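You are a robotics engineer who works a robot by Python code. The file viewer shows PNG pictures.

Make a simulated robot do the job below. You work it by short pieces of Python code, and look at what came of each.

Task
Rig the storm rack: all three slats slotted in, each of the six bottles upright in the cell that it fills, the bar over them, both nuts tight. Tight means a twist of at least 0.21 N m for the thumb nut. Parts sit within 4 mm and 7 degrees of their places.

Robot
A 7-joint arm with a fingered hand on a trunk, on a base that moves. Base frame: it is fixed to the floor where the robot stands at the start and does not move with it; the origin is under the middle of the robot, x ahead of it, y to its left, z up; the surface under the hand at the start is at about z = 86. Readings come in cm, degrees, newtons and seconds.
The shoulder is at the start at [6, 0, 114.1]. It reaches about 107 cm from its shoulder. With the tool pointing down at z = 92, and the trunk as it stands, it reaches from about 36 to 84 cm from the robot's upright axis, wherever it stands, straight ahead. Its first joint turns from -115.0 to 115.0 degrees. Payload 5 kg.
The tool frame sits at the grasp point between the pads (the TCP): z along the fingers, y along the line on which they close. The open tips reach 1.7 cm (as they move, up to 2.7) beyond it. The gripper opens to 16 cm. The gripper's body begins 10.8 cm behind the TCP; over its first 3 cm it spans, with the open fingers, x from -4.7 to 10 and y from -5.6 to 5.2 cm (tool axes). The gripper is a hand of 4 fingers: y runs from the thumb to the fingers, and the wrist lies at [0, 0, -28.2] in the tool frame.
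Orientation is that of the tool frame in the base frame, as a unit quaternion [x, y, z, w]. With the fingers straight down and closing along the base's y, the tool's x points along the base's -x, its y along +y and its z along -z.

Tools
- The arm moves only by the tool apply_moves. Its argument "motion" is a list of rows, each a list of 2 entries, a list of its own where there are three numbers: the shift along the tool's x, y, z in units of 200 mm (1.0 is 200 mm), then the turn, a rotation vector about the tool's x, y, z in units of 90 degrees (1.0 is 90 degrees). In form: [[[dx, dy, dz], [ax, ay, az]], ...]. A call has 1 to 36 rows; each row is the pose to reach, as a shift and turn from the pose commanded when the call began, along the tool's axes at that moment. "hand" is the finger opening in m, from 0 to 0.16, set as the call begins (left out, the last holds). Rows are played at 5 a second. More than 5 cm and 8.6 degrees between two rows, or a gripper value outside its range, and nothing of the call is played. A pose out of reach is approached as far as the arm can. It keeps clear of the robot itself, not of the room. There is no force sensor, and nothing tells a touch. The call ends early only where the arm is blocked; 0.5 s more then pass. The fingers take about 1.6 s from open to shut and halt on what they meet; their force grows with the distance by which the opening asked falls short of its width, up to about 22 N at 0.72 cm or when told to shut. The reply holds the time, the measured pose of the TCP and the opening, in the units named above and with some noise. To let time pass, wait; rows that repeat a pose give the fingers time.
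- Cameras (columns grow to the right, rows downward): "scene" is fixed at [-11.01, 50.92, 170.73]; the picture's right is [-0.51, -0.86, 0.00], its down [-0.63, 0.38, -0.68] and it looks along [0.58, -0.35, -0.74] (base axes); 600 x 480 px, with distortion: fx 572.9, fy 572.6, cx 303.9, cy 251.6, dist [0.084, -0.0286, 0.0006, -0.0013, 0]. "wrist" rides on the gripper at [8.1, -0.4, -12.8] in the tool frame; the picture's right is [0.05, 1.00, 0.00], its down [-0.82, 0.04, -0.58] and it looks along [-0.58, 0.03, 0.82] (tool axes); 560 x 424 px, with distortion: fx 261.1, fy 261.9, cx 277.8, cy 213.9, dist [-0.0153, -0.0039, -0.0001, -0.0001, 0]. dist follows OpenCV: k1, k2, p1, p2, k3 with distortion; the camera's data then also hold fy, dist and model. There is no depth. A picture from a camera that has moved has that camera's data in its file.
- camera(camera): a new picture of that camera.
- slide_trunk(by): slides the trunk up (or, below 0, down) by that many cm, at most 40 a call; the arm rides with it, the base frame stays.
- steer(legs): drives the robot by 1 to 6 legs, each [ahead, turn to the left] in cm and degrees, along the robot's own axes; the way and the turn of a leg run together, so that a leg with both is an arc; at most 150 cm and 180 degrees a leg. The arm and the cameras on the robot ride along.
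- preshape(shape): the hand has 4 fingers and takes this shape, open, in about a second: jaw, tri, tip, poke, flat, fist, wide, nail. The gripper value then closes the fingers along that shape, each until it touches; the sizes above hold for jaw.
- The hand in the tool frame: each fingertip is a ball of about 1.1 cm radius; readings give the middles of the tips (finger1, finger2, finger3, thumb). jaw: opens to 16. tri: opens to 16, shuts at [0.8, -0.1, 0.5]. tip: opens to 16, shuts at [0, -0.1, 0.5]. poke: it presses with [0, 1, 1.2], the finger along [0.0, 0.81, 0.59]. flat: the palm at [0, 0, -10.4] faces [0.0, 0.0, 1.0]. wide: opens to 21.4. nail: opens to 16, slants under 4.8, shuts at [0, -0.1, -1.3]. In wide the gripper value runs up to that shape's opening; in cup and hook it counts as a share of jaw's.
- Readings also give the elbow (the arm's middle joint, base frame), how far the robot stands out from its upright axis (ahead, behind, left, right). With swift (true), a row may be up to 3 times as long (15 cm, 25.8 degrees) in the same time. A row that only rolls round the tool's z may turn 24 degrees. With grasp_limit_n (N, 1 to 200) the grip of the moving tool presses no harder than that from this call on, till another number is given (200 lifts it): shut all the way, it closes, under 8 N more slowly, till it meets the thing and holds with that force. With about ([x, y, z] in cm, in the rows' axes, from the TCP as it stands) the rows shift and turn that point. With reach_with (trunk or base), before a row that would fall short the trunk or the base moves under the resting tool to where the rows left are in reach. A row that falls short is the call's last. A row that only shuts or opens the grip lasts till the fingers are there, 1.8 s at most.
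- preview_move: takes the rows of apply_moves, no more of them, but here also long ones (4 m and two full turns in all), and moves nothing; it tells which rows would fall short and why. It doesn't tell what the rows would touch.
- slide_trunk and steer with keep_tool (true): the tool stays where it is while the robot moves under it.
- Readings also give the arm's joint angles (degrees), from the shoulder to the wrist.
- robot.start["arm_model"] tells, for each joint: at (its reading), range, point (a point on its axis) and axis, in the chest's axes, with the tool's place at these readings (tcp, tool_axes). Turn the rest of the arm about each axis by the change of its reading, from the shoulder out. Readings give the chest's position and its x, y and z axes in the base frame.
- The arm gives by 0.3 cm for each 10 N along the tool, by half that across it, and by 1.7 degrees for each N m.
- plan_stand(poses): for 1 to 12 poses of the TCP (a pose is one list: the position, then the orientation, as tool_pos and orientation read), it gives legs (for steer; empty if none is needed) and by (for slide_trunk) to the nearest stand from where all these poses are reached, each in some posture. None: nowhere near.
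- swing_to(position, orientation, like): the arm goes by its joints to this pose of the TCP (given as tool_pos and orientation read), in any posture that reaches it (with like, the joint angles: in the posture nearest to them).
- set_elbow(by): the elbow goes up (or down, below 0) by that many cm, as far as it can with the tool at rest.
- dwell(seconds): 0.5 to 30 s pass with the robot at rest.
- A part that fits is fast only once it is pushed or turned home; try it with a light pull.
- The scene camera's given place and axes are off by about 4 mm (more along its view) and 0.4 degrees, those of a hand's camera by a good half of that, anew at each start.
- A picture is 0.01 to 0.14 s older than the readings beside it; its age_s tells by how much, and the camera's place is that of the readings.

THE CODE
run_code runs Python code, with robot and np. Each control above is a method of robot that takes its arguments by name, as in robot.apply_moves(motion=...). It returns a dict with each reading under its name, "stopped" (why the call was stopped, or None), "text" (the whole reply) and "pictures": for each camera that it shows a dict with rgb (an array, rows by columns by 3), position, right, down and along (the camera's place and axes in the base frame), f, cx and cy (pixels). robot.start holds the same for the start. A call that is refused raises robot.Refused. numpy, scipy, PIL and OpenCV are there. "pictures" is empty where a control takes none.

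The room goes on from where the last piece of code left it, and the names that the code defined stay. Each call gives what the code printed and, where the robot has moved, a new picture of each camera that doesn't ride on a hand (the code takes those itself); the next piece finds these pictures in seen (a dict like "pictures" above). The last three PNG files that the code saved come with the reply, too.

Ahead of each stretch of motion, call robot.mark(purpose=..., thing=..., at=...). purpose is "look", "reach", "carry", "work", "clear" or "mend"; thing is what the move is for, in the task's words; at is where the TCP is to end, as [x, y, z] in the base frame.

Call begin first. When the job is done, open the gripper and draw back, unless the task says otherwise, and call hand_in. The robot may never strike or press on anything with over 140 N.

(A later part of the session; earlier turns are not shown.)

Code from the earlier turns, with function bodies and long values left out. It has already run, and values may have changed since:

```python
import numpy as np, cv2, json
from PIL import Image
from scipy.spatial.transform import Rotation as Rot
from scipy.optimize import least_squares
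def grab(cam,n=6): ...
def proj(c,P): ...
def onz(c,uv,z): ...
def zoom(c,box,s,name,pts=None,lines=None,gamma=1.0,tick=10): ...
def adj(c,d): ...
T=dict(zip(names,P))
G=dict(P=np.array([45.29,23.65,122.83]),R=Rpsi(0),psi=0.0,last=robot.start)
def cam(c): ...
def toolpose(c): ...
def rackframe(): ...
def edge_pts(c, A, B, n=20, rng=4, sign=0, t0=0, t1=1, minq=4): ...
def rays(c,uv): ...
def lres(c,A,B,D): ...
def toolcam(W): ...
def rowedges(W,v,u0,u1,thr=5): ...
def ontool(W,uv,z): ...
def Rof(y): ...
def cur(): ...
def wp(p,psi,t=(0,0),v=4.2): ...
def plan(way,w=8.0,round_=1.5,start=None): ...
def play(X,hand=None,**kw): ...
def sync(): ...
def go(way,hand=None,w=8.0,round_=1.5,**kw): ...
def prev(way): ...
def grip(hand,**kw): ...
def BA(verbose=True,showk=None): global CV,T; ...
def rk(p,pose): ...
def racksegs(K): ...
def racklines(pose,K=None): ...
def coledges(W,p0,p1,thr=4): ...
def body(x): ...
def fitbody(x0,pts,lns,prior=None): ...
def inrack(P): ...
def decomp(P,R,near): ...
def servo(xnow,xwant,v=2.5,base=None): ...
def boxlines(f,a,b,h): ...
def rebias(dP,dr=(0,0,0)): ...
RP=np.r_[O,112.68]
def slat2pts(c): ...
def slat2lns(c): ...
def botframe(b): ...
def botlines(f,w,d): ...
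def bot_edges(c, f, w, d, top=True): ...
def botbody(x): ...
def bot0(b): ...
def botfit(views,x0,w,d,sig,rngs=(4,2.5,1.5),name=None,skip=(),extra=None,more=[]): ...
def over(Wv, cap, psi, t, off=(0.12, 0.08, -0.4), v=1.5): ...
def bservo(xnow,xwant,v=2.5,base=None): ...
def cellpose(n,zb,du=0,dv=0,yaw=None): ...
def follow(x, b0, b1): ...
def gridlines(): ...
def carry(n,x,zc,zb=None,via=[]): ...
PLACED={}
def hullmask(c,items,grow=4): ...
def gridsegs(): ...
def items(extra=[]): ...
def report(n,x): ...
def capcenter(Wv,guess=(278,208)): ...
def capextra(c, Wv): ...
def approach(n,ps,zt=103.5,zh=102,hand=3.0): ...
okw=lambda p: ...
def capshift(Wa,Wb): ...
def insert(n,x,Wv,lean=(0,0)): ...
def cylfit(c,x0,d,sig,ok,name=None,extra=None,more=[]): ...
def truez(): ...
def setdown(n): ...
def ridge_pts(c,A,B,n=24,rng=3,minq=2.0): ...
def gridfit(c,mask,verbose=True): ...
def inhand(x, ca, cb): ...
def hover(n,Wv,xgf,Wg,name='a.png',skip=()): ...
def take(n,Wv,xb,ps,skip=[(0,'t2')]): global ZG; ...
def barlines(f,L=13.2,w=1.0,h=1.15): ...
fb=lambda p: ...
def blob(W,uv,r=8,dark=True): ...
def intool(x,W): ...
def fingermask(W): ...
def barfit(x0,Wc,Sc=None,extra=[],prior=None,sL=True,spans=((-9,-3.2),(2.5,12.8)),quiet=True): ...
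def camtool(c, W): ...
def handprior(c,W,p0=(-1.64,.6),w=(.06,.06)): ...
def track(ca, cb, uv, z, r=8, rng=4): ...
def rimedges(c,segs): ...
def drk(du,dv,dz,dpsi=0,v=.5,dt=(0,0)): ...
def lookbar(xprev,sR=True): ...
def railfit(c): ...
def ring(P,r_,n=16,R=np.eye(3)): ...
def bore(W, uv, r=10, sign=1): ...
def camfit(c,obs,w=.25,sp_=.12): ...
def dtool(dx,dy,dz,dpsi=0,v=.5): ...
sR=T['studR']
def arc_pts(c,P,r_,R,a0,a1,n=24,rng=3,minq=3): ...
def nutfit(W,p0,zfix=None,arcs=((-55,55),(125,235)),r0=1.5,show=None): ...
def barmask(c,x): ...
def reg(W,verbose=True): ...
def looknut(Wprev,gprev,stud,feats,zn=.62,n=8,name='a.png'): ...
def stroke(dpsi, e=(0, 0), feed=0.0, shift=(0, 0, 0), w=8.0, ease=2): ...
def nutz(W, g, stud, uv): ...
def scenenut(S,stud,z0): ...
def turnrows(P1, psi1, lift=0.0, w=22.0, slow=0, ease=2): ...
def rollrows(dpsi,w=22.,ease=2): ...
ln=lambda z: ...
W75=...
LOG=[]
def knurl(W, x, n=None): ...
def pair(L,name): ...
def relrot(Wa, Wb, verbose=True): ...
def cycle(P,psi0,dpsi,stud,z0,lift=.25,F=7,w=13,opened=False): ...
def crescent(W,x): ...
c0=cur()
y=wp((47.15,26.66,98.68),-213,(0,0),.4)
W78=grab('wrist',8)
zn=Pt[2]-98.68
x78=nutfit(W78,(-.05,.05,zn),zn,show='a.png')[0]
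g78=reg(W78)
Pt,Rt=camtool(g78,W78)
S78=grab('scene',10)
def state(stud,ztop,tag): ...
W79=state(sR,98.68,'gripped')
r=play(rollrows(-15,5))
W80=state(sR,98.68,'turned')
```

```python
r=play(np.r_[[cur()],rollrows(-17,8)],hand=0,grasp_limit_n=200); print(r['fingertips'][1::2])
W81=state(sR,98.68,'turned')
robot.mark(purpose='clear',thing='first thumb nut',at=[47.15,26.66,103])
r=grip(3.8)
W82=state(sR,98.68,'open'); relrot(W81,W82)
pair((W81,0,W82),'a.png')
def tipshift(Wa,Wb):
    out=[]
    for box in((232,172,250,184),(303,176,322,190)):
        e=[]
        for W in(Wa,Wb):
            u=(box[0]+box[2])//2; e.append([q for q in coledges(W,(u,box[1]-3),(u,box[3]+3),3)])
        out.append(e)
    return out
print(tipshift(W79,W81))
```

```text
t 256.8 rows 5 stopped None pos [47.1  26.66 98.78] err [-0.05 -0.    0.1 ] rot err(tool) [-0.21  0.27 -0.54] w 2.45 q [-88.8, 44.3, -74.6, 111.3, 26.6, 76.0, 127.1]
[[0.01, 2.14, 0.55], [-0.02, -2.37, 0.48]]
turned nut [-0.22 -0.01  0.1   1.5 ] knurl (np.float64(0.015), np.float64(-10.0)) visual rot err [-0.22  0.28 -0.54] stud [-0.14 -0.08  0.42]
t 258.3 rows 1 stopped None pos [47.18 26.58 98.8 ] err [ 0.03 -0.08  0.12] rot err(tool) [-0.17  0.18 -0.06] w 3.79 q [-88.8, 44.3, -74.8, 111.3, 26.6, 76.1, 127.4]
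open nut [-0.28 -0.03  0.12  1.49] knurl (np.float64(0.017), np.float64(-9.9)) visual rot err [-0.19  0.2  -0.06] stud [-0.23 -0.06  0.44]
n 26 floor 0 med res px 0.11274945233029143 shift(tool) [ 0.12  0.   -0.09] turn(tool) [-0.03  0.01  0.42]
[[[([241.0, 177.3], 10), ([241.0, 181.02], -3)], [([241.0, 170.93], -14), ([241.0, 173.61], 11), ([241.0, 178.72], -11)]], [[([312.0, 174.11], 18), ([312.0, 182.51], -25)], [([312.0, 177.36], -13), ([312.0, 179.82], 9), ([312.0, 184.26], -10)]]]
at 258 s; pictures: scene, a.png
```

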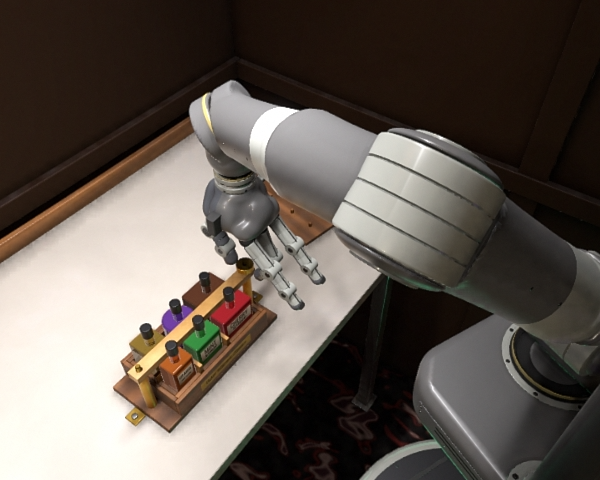

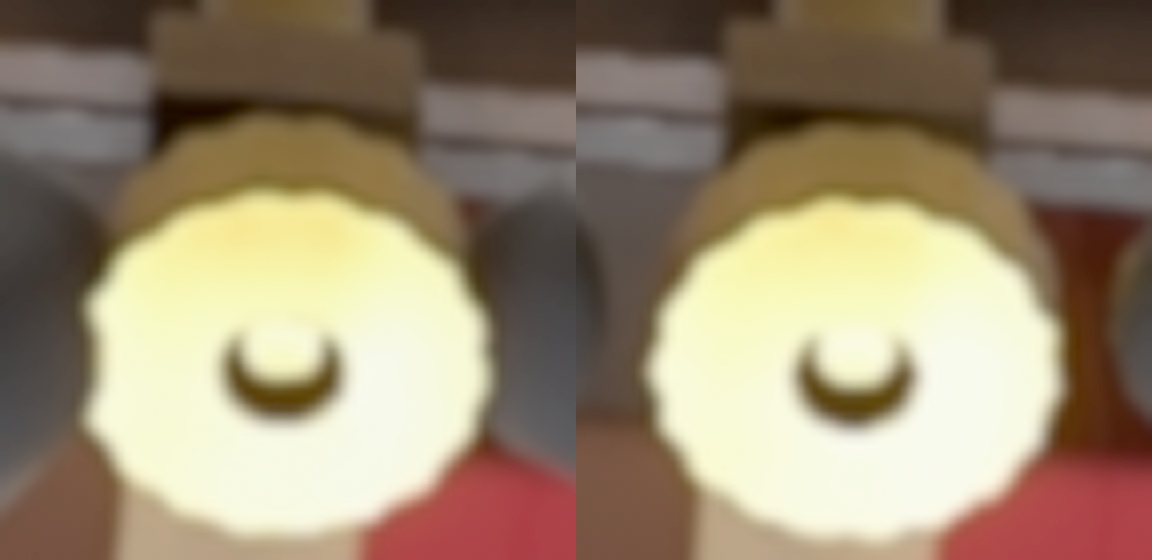

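```python
robot.mark(purpose='work',thing='first thumb nut',at=[47.1,26.7,98.7])
r=go([dtool(-.17,-.04,.06,8,.3)],round_=1)
r=grip(0); print(r['fingertips'][1::2])
W83=state(sR,98.67,'gripped')
r=play(rollrows(-17,8)); print(r['fingertips'][1::2])
W84=state(sR,98.67,'turned')
pair((W83,0,W84),'a.png')
```

```text
t 259.2 rows 2 stopped None pos [47.03 26.94 98.61] err [-0.08  0.11 -0.01] rot err(tool) [ 0.05  0.12 -0.09] w 3.79 q [-88.2, 42.5, -72.9, 111.4, 25.7, 74.1, 121.6]
t 260.7 rows 1 stopped None pos [47.01 26.76 98.62] err [-0.11 -0.07 -0.  ] rot err(tool) [0.06 0.08 0.08] w 2.43 q [-88.2, 42.6, -72.9, 111.4, 25.8, 74.1, 121.7]
[[0.03, 2.15, 0.67], [0.04, -2.33, 0.42]]
gripped nut [-0.04  0.04 -0.05  1.48] knurl (np.float64(0.017), np.float64(-2.2)) visual rot err [0.07 0.09 0.09] stud [ 0.01 -0.03  0.29]
t 261.9 rows 4 stopped None pos [47.06 26.76 98.57] err [-0.06 -0.07 -0.05] rot err(tool) [-0.15  0.27 -0.74] w 2.43 q [-89.6, 46.5, -76.5, 111.2, 28.2, 78.0, 133.8]
[[0.03, 2.15, 0.67], [0.04, -2.33, 0.42]]
turned nut [ 0.01  0.01 -0.1   1.48] knurl (np.float64(0.015), np.float64(9.7)) visual rot err [-0.15  0.27 -0.74] stud [ 0.06 -0.05  0.27]
at 262 s; pictures: scene, a.png
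```

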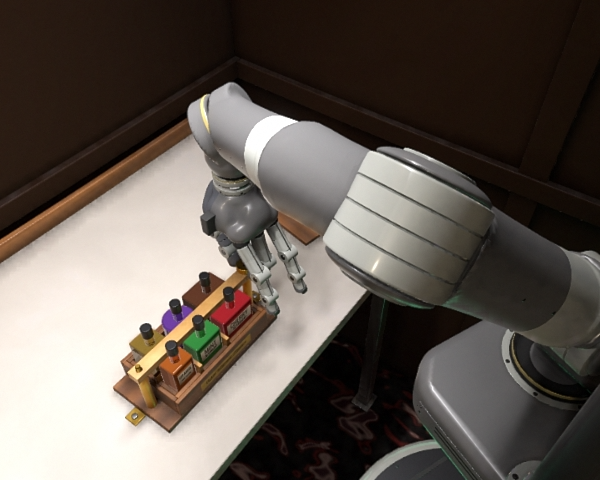

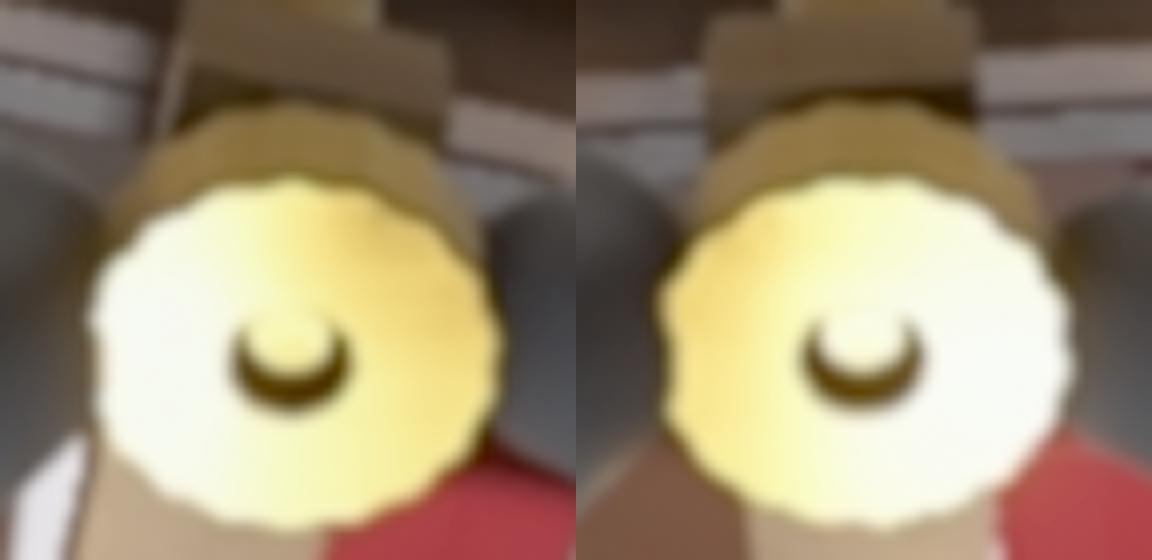

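```python
robot.mark(purpose='clear',thing='first thumb nut',at=[47.1,26.8,103])
r=grip(4.0)
W85=state(sR,98.67,'open'); relrot(W84,W85)
S85=grab('scene',12); s=cam(S85)
zoom(s,(270,170,360,250),11,'a.png',pts=[T['nut2'],T['peg1'],T['peg2']],tick=10)
print(cur(),r['elbow'])
for k in PLACED: print(k,inrack(PLACED[k][:3]))
```

```text
t 263.4 rows 1 stopped None pos [46.97 26.88 98.58] err [-0.14  0.05 -0.04] rot err(tool) [ 0.2  -0.09 -0.03] w 3.95 q [-89.8, 46.4, -76.7, 111.6, 28.8, 77.7, 134.1]
open nut [ 0.02 -0.01 -0.09  1.48] knurl (np.float64(0.016), np.float64(9.6)) visual rot err [ 0.2  -0.07 -0.03] stud [ 0.08 -0.08  0.22]
n 29 floor 0 med res px 0.2352608233731246 shift(tool) [-0.01 -0.1  -0.11] turn(tool) [-0.2  -0.14 -0.06]
[  47.11   26.83   98.62 -254.      0.      0.  ] [10.27, 28.58, 140.17]
coffee [-5.72 -2.11  8.46]
vanilla [ 7.09 -2.11  8.46]
violet [ 1.36 -2.11  8.46]
cherry [-5.72  3.17  8.46]
mint [1.36 3.17 8.46]
orange [7.08 3.17 8.46]
at 263 s; pictures: scene, a.png
```

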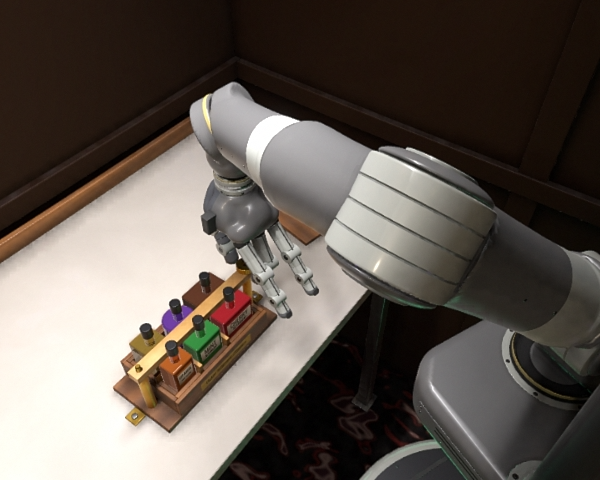

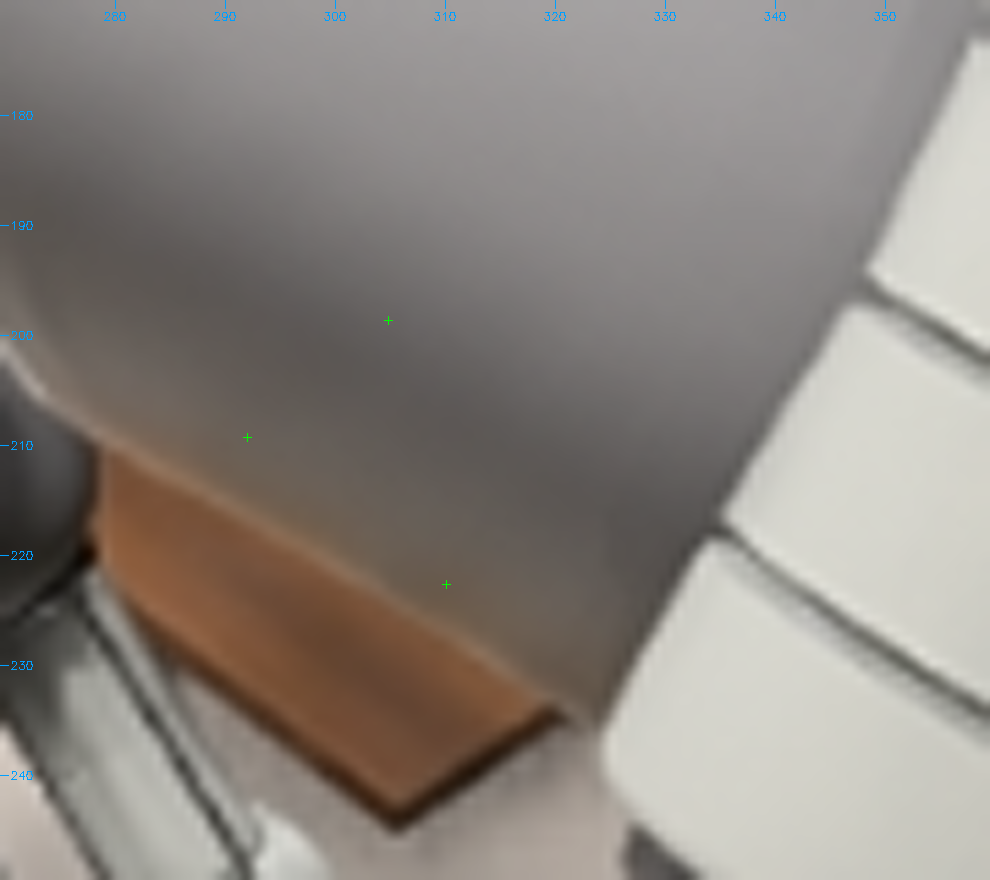

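```python
zoom(W84,(0,0,560,424),2,'a.png',tick=50,gamma=.8); zoom(W85,(0,0,560,424),2,'b.png',tick=50,gamma=.8)
d=np.abs(W84['rgb'].astype(int)-W85['rgb']).sum(2); Image.fromarray(np.clip(d*2,0,255).astype(np.uint8)).resize((1120,848)).save('c.png')
```

```text
at 263 s; pictures: a.png, b.png, c.png
```

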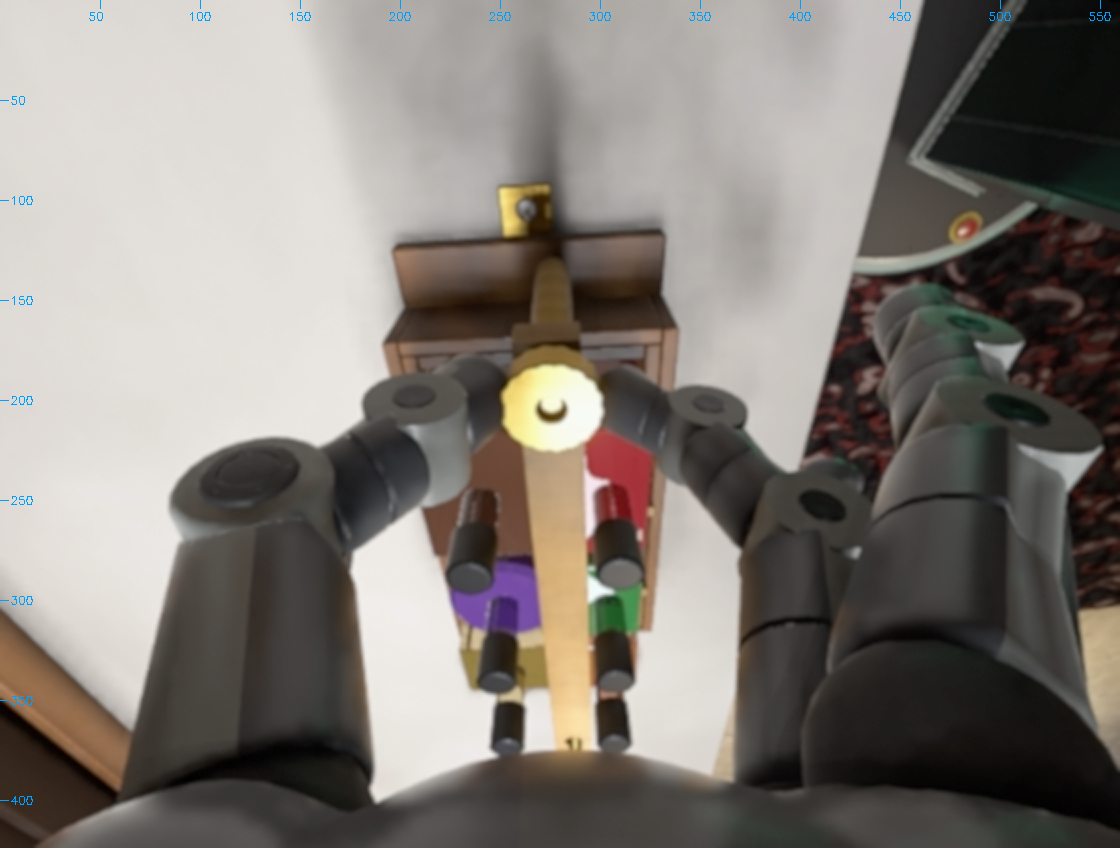

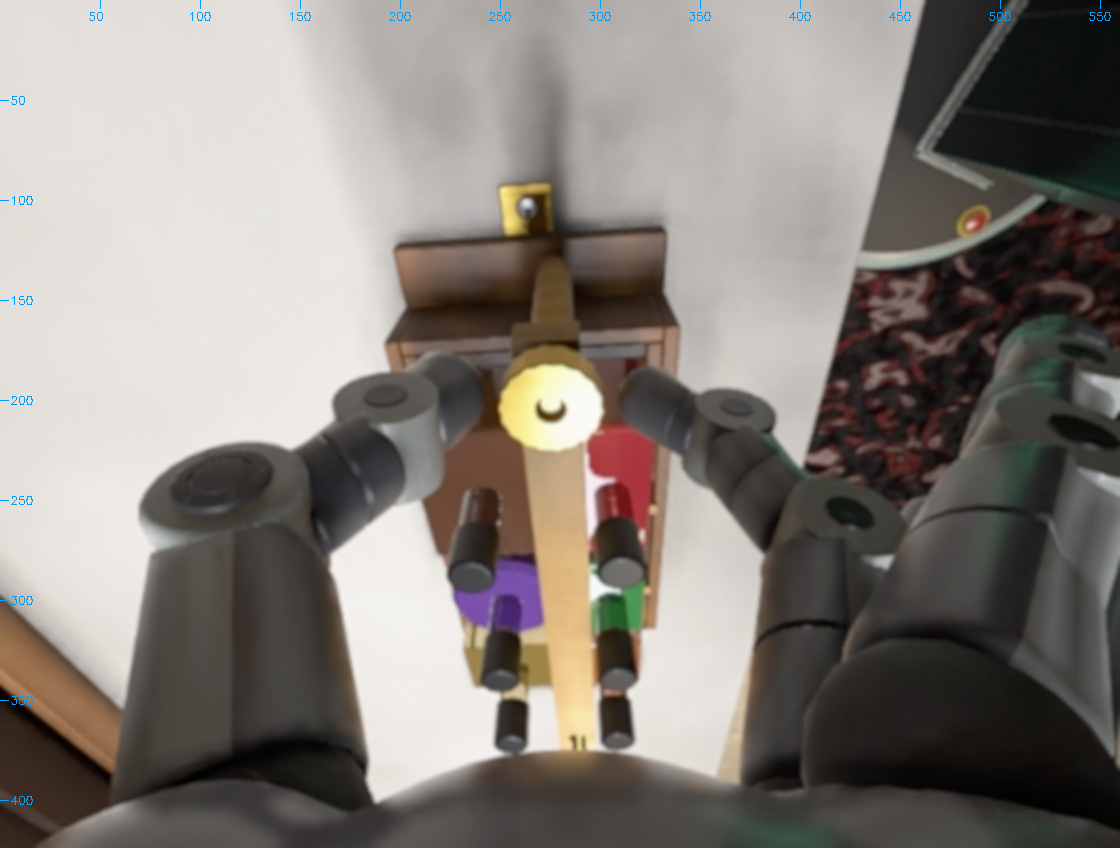

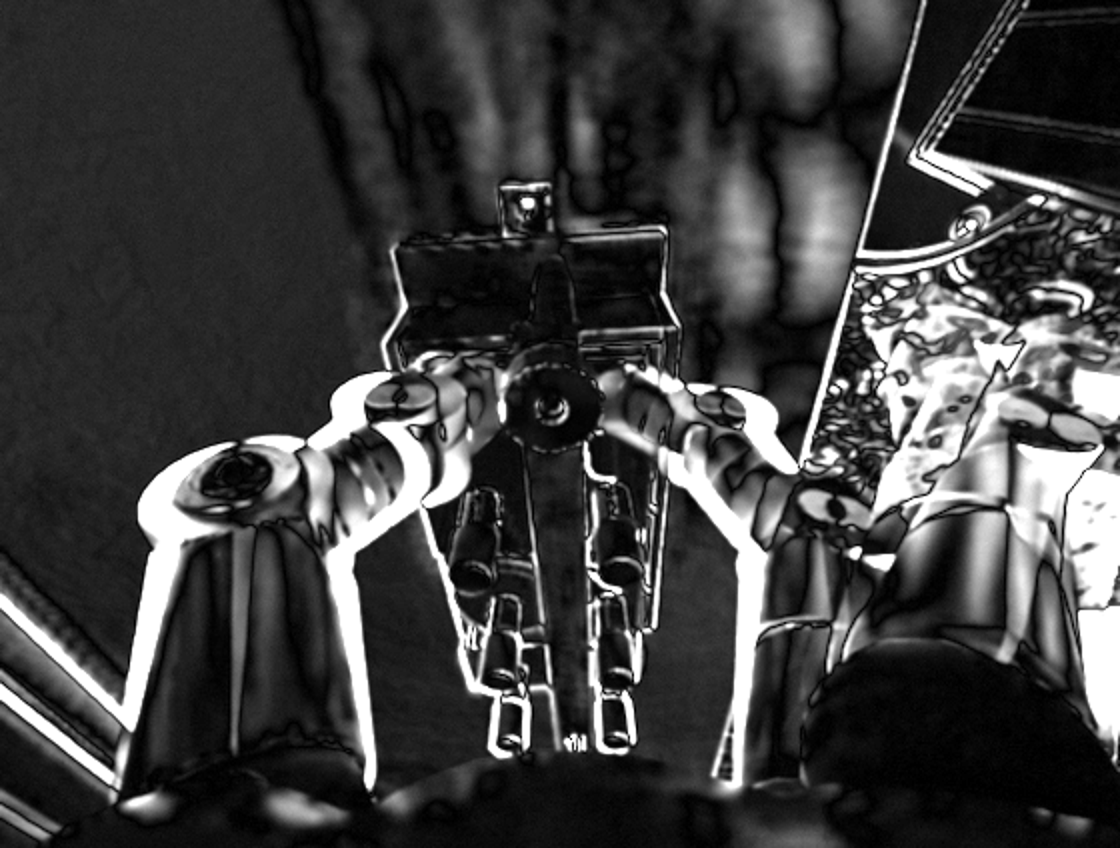

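```python
def unwind(Wa,Wb,feats):
    ga=reg(Wa,False); ob=[]
    for uv,z,rr in feats:
        P,q,d,ncc=track(ga,dict(ga,rgb=Wb['rgb']),uv,z,rr,4)
        if ncc>.9: ob.append((P,q))
    s_=least_squares(lambda x:np.concatenate([x[:3]/.3,x[3:]/1.5]+[(proj(adj(ga,x),P)[0]-uv)/.2 for P,uv in ob]),np.zeros(6),loss='soft_l1')
    Pa,Ra=camtool(ga,Wa); Pb,Rb=camtool(adj(ga,s_.x),Wa); dr=np.degrees(Rot.from_matrix(Ra.T@Rb).as_rotvec())
    print(len(ob),'res',(s_.fun[6:]*.2).std().round(2),'turn(tool)',dr,'-> N m',(dr[2]/1.7).round(2))
unwind(W84,W85,(((286,370),97.7,4),((254,362),99,9),((306,360),99,9),((249,335),99.3,8),((308,333),99.3,8),((236,285),99.5,10),((310,285),99.5,10),((198,123),87.05,6),((331,116),87.05,6),((252,95),86.3,5),((276,204),98.6,9),((325,313),91.04,5),((337,165),91.04,5),((482,114),32,10)))
```

```text
14 res 0.08 turn(tool) [ 0.37 -0.34  0.61] -> N m 0.36
at 263 s; pictures: none, as the robot has not moved
```

```python
n2=np.array([65.08,3.91,88.7]); c0=cur()
print(proj(cam(S78),n2)); zoom(cam(S78),(285,180,335,225),14,'b.png',pts=[n2],tick=10)
way=[wp(np.r_[c0[:2],101.6],-254,(0,0),2.4),wp((51.5,21,102.5),-185,(0,0),3.5),wp((63.5,6,98.5),15,(0,0),3.5),wp(np.r_[n2[:2],95],48,(0,0),3.),wp(np.r_[n2[:2],91.7],48,(0,0),2.2)]
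X=plan(way,w=18,round_=1.6); print(X.round(1))
robot.mark(purpose='reach',thing='second thumb nut',at=[float(n2[0]),float(n2[1]),89.2])
r=play(X,swift=True); print(r['fingertips'],r['elbow'])
W86=grab('wrist',8); c=cam(W86); Pt,Rt=toolpose(W86); print(Rt.T@(n2-Pt))
zoom(c,(170,90,390,280),5,'a.png',pts=[n2,T['peg1'],T['peg2']],tick=10,gamma=.8)
```

```text
[[304.85 198.44]]
[[  47.1   26.8   99.3 -254.     0.     0. ]
 [  47.3   26.6  101.  -251.4    0.     0. ]
 [  48.1   25.6  101.8 -238.9    0.     0. ]
 [  49.2   24.1  102.  -221.6    0.     0. ]
 [  50.3   22.6  102.2 -204.3    0.     0. ]
 [  51.4   21.2  102.4 -187.1    0.     0. ]
 [  52.4   19.9  102.2 -169.8    0.     0. ]
 [  53.4   18.6  101.9 -152.5    0.     0. ]
 [  54.5   17.3  101.5 -135.2    0.     0. ]
 [  55.5   16.   101.2 -117.9    0.     0. ]
 [  56.6   14.7  100.8 -100.7    0.     0. ]
 [  57.6   13.4  100.5  -83.4    0.     0. ]
 [  58.6   12.1  100.1  -66.1    0.     0. ]
 [  59.7   10.8   99.8  -48.8    0.     0. ]
 [  60.7    9.5   99.4  -31.5    0.     0. ]
 [  61.7    8.2   99.1  -14.3    0.     0. ]
 [  62.8    6.9   98.7    3.     0.     0. ]
 [  63.7    5.7   97.8   20.3    0.     0. ]
 [  64.6    4.6   96.1   37.3    0.     0. ]
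 [  65.     4.    94.1   47.     0.     0. ]
 [  65.1    3.9   92.3   48.     0.     0. ]
 [  65.1    3.9   91.7   48.     0.     0. ]]
t 268.3 rows 22 stopped None pos [65.02  3.87 91.59] err [-0.06 -0.04 -0.11] rot err(tool) [0.28 0.03 0.13] w 3.91 q [-6.0, 37.8, -2.9, 93.2, -13.3, 57.2, -150.7]
[[3.05, 12.35, -1.5], [0.04, 2.96, 0.61], [-2.98, 12.36, -1.52], [0.01, -3.33, 0.4]] [32.55, 2.66, 142.26]
[-0.07 -0.01  2.89]
at 268 s; pictures: scene, b.png, a.png
```

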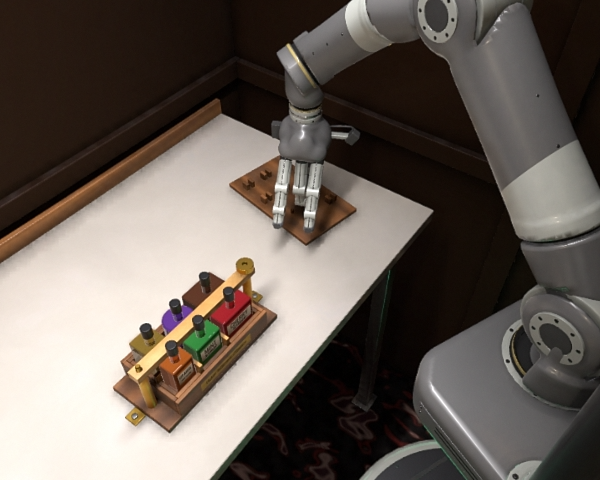

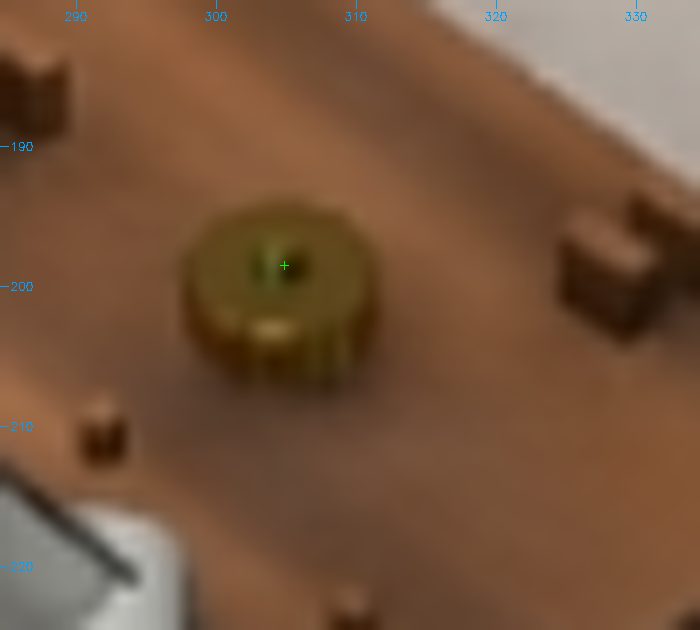

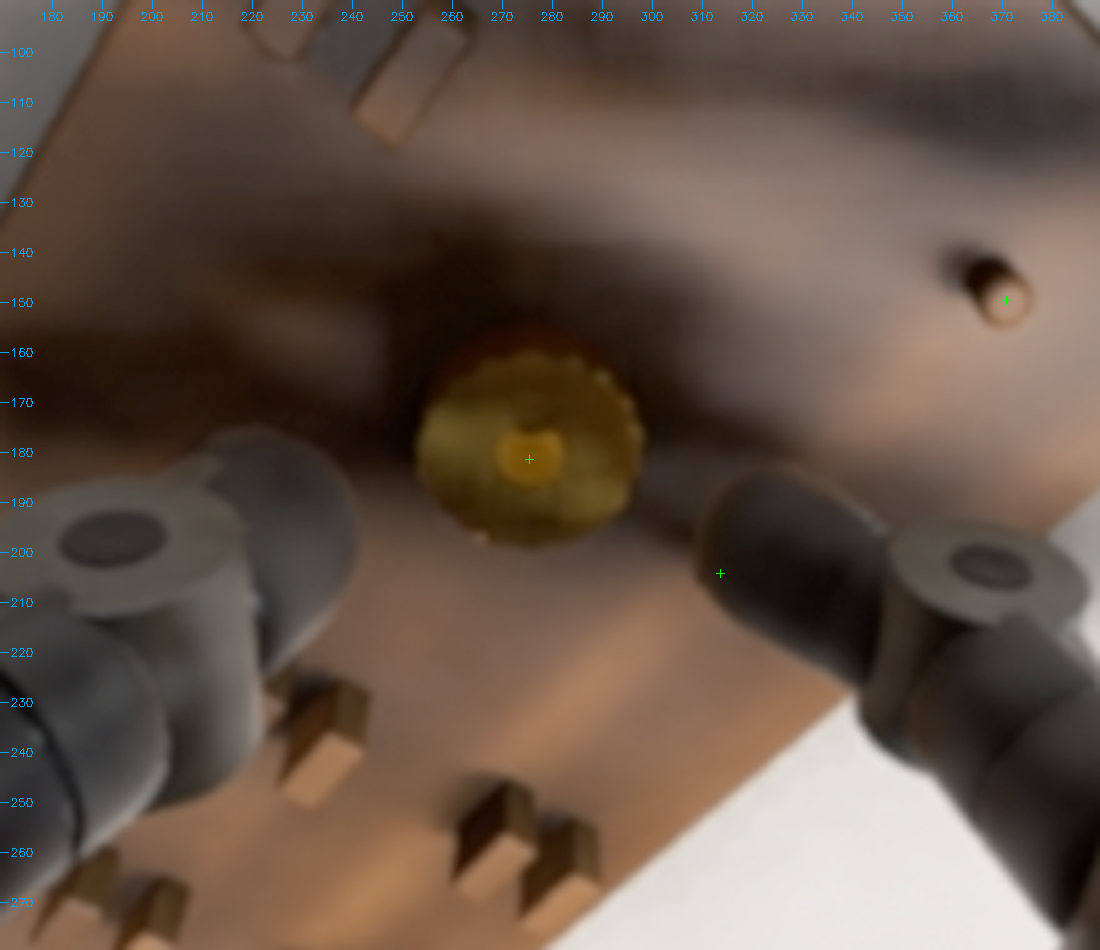

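```python
b=bore(W86,(275.5,181),8.5); pn2=onz(c,b[:2],88.7); print(b,pn2,Rt.T@(pn2-Pt))
y=over(W86,pn2,48,(0,0),off=(.02,.03,.42),v=1.0); print(y)
r=go([y],round_=1.2)
W87=grab('wrist',8); c=cam(W87); Pt,Rt=toolpose(W87); print(Rt.T@(pn2-Pt),bore(W87,(276,199),10),nutfit(W87,(0,0,.45),Pt[2]-88.7,show='a.png'))
```

```text
[275.65 180.65   6.65   5.77] [65.03  3.87 88.7 ] [-0.01  0.    2.89]
[65.13  3.9  89.23 48.    0.    0.    1.  ]
t 269.5 rows 4 stopped None pos [65.09  3.94 89.31] err [-0.04  0.04  0.09] rot err(tool) [0.26 0.18 0.1 ] w 3.91 q [-5.7, 40.1, -2.4, 93.3, -12.6, 54.4, -149.7]
[ 0.09 -0.    0.61] [277.41 198.03   7.26   6.43] (array([-0.01,  0.12,  0.61,  1.44]), np.float64(0.051), 31)
at 270 s; pictures: scene, a.png
```

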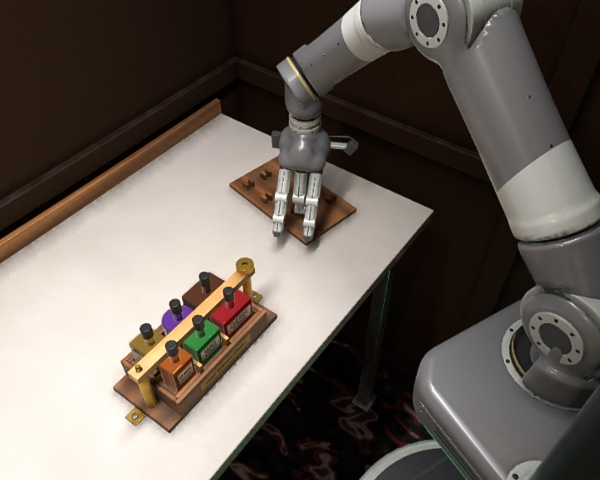

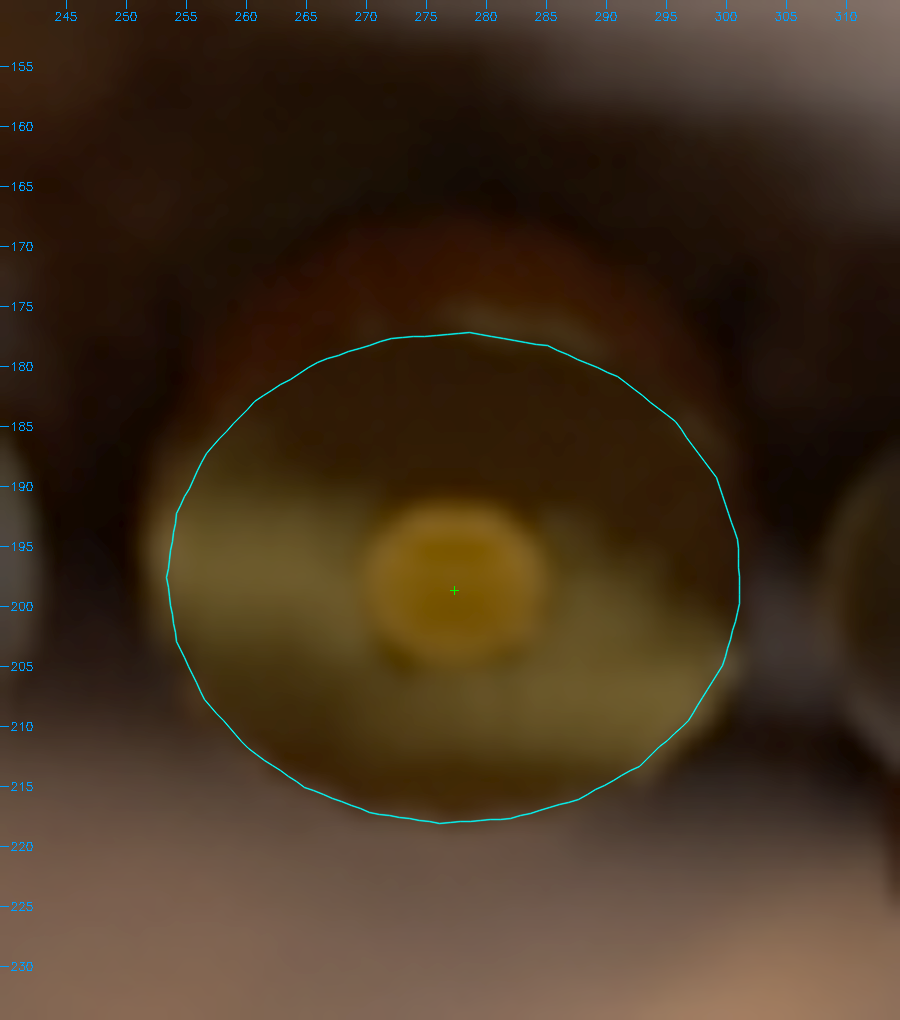

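```python
r=go([dtool(0.02,.04,.2,0,.3)],round_=.8)
r=grip(0,grasp_limit_n=10); print(r['fingertips'][1::2])
W88=grab('wrist',6); print(toolpose(W88)[0],bore(W88,(276,199),10))
sL=T['studL']; robot.mark(purpose='carry',thing='second thumb nut',at=[float(sL[0]),float(sL[1]),99.6])
c0=cur(); r=go([wp(c0[:3]+[0,0,1.8],48,(0,0),.8)],round_=1); print(r['fingertips'][1::2])
W89=grab('wrist',8); print(bore(W89,(276,199),10),nutfit(W89,(0,0,.45),.45,show='a.png'))
pair((W88,0,W89),'b.png')
```

```text
t 270.2 rows 2 stopped None pos [65.08  3.95 89.13] err [-0.    0.03  0.1 ] rot err(tool) [0.24 0.06 0.2 ] w 3.91 q [-5.7, 40.2, -2.4, 93.3, -12.6, 54.2, -149.6]
t 271.7 rows 1 stopped None pos [65.09  3.95 89.1 ] err [-0.    0.03  0.07] rot err(tool) [0.25 0.06 0.2 ] w 2.46 q [-5.7, 40.2, -2.4, 93.3, -12.6, 54.2, -149.6]
[[-0.01, 2.09, 0.56], [-0.03, -2.53, 0.41]]
[65.09  3.95 89.1 ] [275.75 199.06   7.25   6.39]
t 272.9 rows 4 stopped None pos [65.15  3.85 90.87] err [ 0.06 -0.07  0.04] rot err(tool) [0.32 0.06 0.15] w 2.43 q [-5.5, 38.6, -2.3, 93.2, -13.3, 56.3, -150.2]
[[-0.01, 2.09, 0.56], [-0.03, -2.53, 0.41]]
[276.01 203.18  11.84  10.14] (array([ 0.05, -0.01,  0.45,  1.47]), np.float64(0.024), 48)
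at 273 s; pictures: scene, a.png, b.png
```

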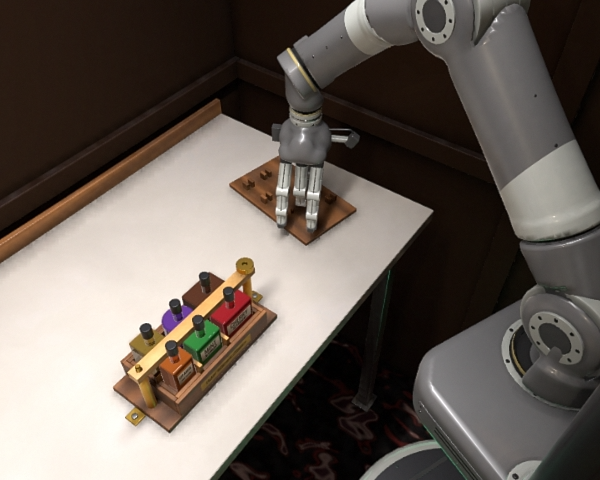

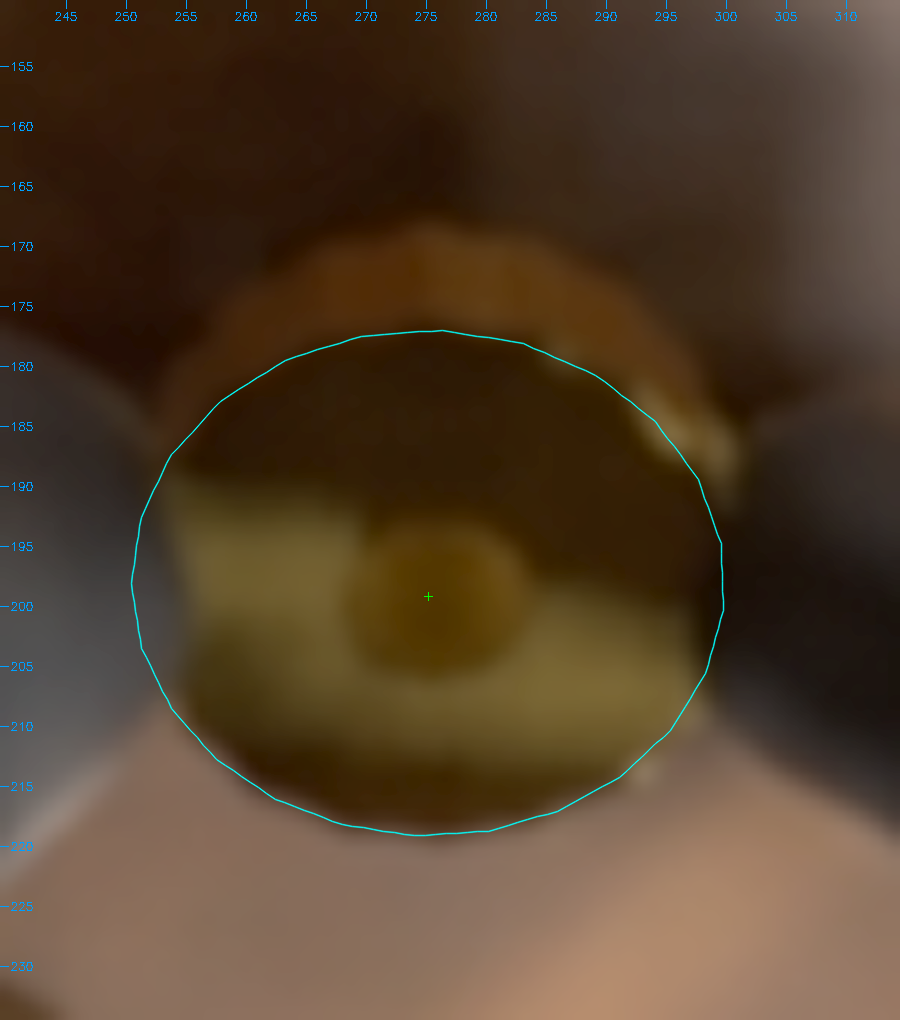

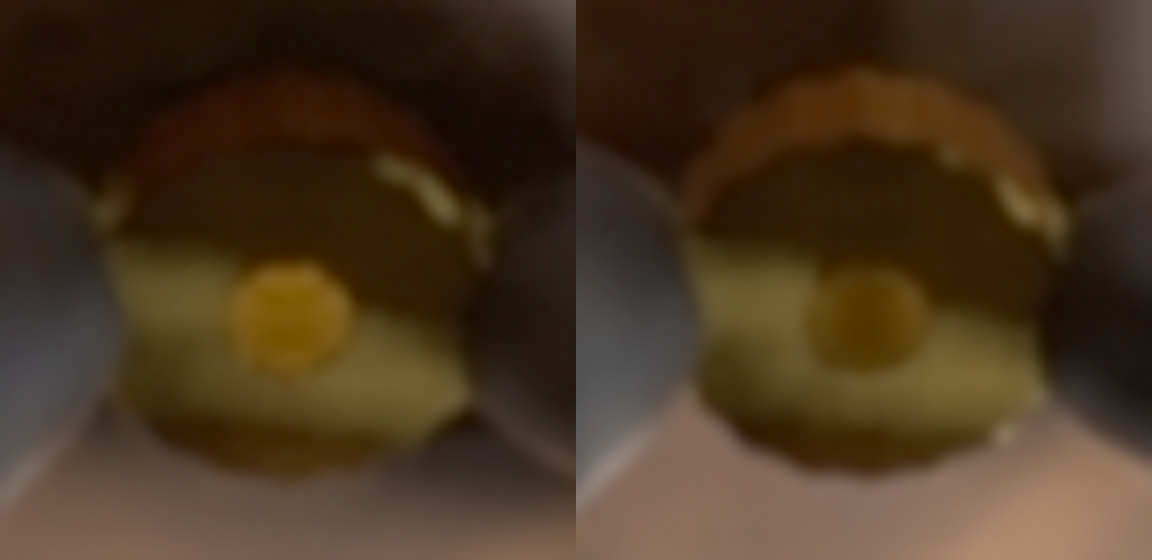

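```python
way=[wp((64.3,5.2,96.5),50,(0,0),2.8),wp((58.5,14.7,103.8),62,(0,0),3.6),wp((40.2,44.9,104.8),104,(0,0),3.8),wp(np.r_[sL[:2],104.2],108,(0,0),2.)]
prev(way)
r=go(way,round_=2); print(r['fingertips'],r['elbow'],r["joints allow a turn about the tool's z of"])
W90=grab('wrist',8); S90=grab('scene',10); g90=reg(W90); Pt,Rt=camtool(g90,W90)
print(Pt,'stud in tool',Rt.T@(sL-Pt),nutfit(W90,(.07,0,.42),.42),proj(g90,sL))
zoom(g90,(130,0,430,240),4,'a.png',pts=[sL,T['screwL']],lines=racklines(RP),tick=20,gamma=.8)
zoom(g90,(250,135,305,225),11,'b.png',pts=[sL],tick=5,gamma=.7)
```

```text
every row is in reach
fingertips at the last pose, as now bent (base frame): [[29.7, 42.9, 103.6], [35.7, 48.0, 103.5], [27.9, 48.6, 103.7], [40.2, 49.5, 103.7]]
t 277.3 rows 20 stopped None pos [ 38.01  48.82 104.16] err [ 0.11  0.12 -0.04] rot err(tool) [ 0.06  0.12 -0.13] w 2.45 q [-42.7, 28.9, 19.3, 89.6, -31.2, 74.5, -154.5]
[[2.92, 9.46, 0.5], [-0.01, 2.09, 0.56], [-2.98, 9.52, 0.42], [0.0, -2.39, 0.47]] [21.57, 15.66, 146.38] [360.0, -20.0]
grid [-0.05  0.07  0.03  0.01  0.01 -0.02 -0.    0.   -0.01] sN:1 0.4/0.0 | sF:1 -0.3/0.0 | B-:16 -0.1/0.2
[ 37.96  48.89 104.2 ] stud in tool [0.15 0.12 5.85] (array([0.03, 0.03, 0.42, 1.47]), np.float64(0.017), 48) [[277.48 160.42]]
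at 277 s; pictures: scene, a.png, b.png
```

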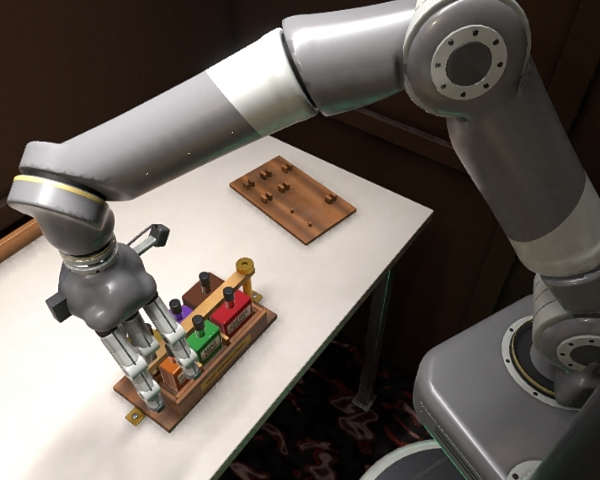

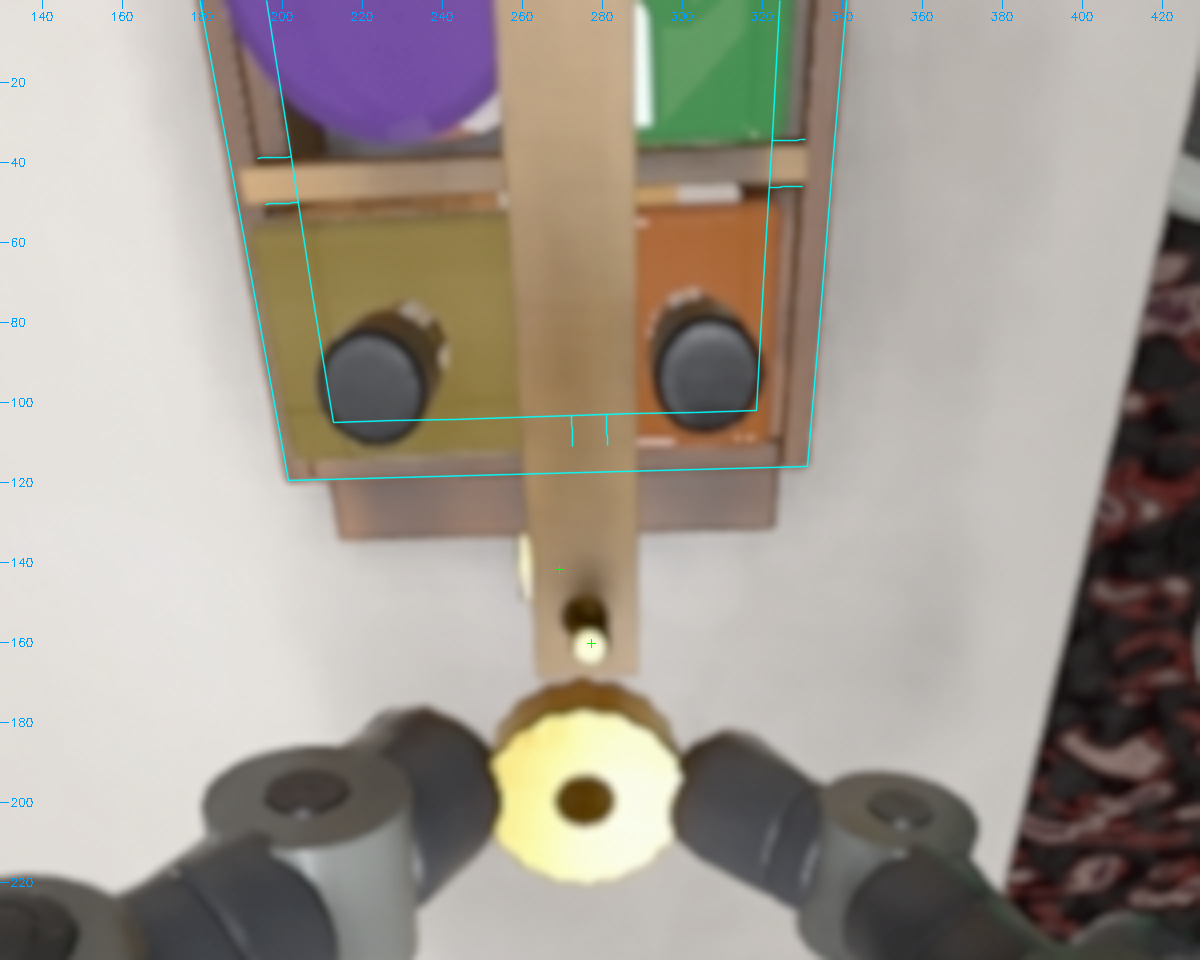

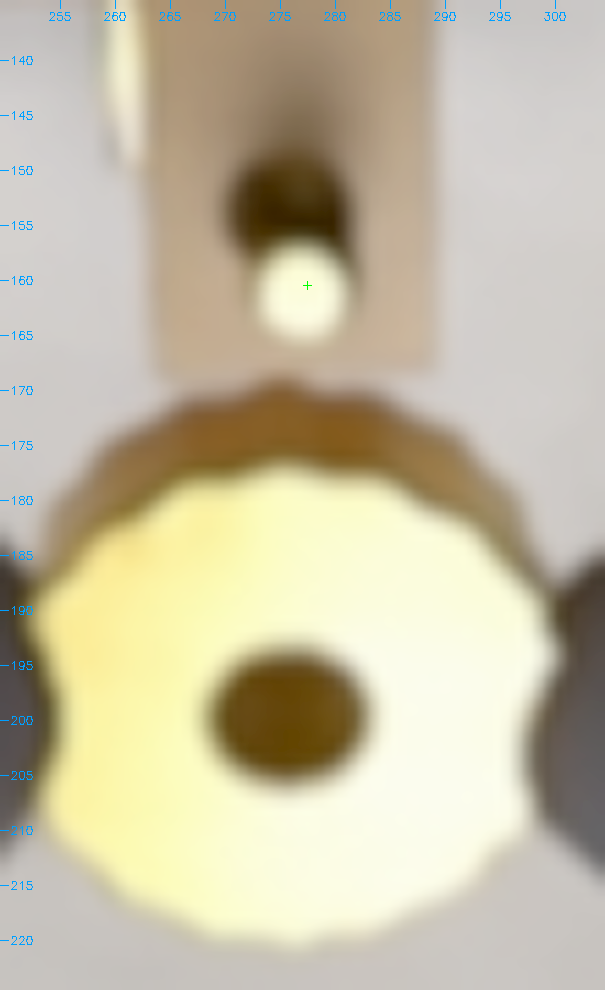

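```python
b=bore(W90,(277,161),5.5); print(b)
sLv=onz(g90,b[:2],sL[2]); print('stud',sLv,Rt.T@(sLv-Pt))
for nm,uv in(('orange',(306.7,93.2)),('vanilla',(222.5,96.5))):
    q=onz(g90,uv,99.47); d=q-sLv; print(nm,inrack(q),np.hypot(*d[:2]),np.degrees(np.arctan2(d[1],d[0])))
r=go([dtool(.05,.04,3.45,0,1.2)],round_=1.2)
FL=(((306.7,93),99.45,15),((222.5,96),99.45,15),((331,116),91.04,4),((214,134),87.05,4),((323,131),87.05,4),((191,46),92.55,6),((330,41),92.55,6))
def looknut2(gprev,stud,feats,zn,name):
    W=grab('wrist',8); c=cam(W); ob=[]
    for uv,z,rr in feats:
        P,q,d,ncc=track(gprev,c,uv,z,rr,3); print('  ',uv,d,round(ncc,2))
        if ncc>.93 and np.abs(d).max()<5: ob.append((P,q))
    g=camfit(c,ob,.4); Pt,Rt=camtool(g,W); print(len(ob),'tcp',Pt,'stud in tool',Rt.T@(stud-Pt)); print('nut',nutfit(W,(.03,.03,zn),zn))
    zoom(g,(130,0,430,240),4,name,pts=[stud],lines=racklines(RP),tick=20,gamma=.8)
    return W,g
W91,g91=looknut2(g90,sLv,FL,.42,'a.png')
for W,g,rows in((W90,g90,(125,150)),(W91,g91,(140,160))):
    for v in rows:
        e=rowedges(W,v,250,300,3); print(v,e,[inrack(onz(g,(q[0],v),97.1))[1].round(2) for q in e])
```

```text
[276.95 161.08   3.64   4.13]
stud [37.92 48.76 98.35] [0.1  0.08 5.85]
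orange [6.99 3.02 8.43] 5.334449768114926 -89.26252192117082
vanilla [ 7.04 -2.23  8.43] 5.88511443181457 -33.699014764147286
t 278.8 rows 5 stopped None pos [ 37.94  48.66 100.6 ] err [ 0.06  0.02 -0.15] rot err(tool) [ 0.09  0.02 -0.06] w 2.45 q [-42.4, 30.9, 19.3, 92.1, -30.5, 69.1, -151.9]
   (306.7, 93) [ 1.77 -0.37] 0.88
   (222.5, 96) [ 2.06 -0.46] 0.96
   (331, 116) [ 0.95 -0.24] 1.0
   (214, 134) [1.1  0.16] 1.0
   (323, 131) [0.86 0.11] 1.0
   (191, 46) [ 2.55 -0.08] 0.99
   (330, 41) [1.12 0.1 ] 0.99
camfit [ 0.08  0.04  0.1  -0.03 -0.07  0.01] [ 0.2   0.07  0.05  0.11  0.12 -0.33  0.01 -0.21 -0.57  0.15  0.11  0.07]
6 tcp [ 38.03  48.69 100.68] stud in tool [-0.11  0.09  2.33]
nut (array([0.03, 0.03, 0.42, 1.47]), np.float64(0.016), 48)
125 [(np.float64(261.34), 8), (np.float64(288.34), -6)] [np.float64(-0.08), np.float64(1.95)]
150 [(np.float64(258.79), -5), (np.float64(262.48), -18), (np.float64(271.04), -23), (np.float64(280.7), 23), (np.float64(289.34), 18)] [np.float64(-0.41), np.float64(-0.11), np.float64(0.57), np.float64(1.33), np.float64(2.02)]
140 [(np.float64(257.53), -6), (np.float64(290.68), 12)] [np.float64(-0.13), np.float64(1.99)]
160 [(np.float64(259.61), -24), (np.float64(264.34), -3), (np.float64(266.53), -3), (np.float64(285.75), 3), (np.float64(290.28), 41)] [np.float64(-0.09), np.float64(0.23), np.float64(0.38), np.float64(1.66), np.float64(1.96)]
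at 279 s; pictures: scene, a.png
```

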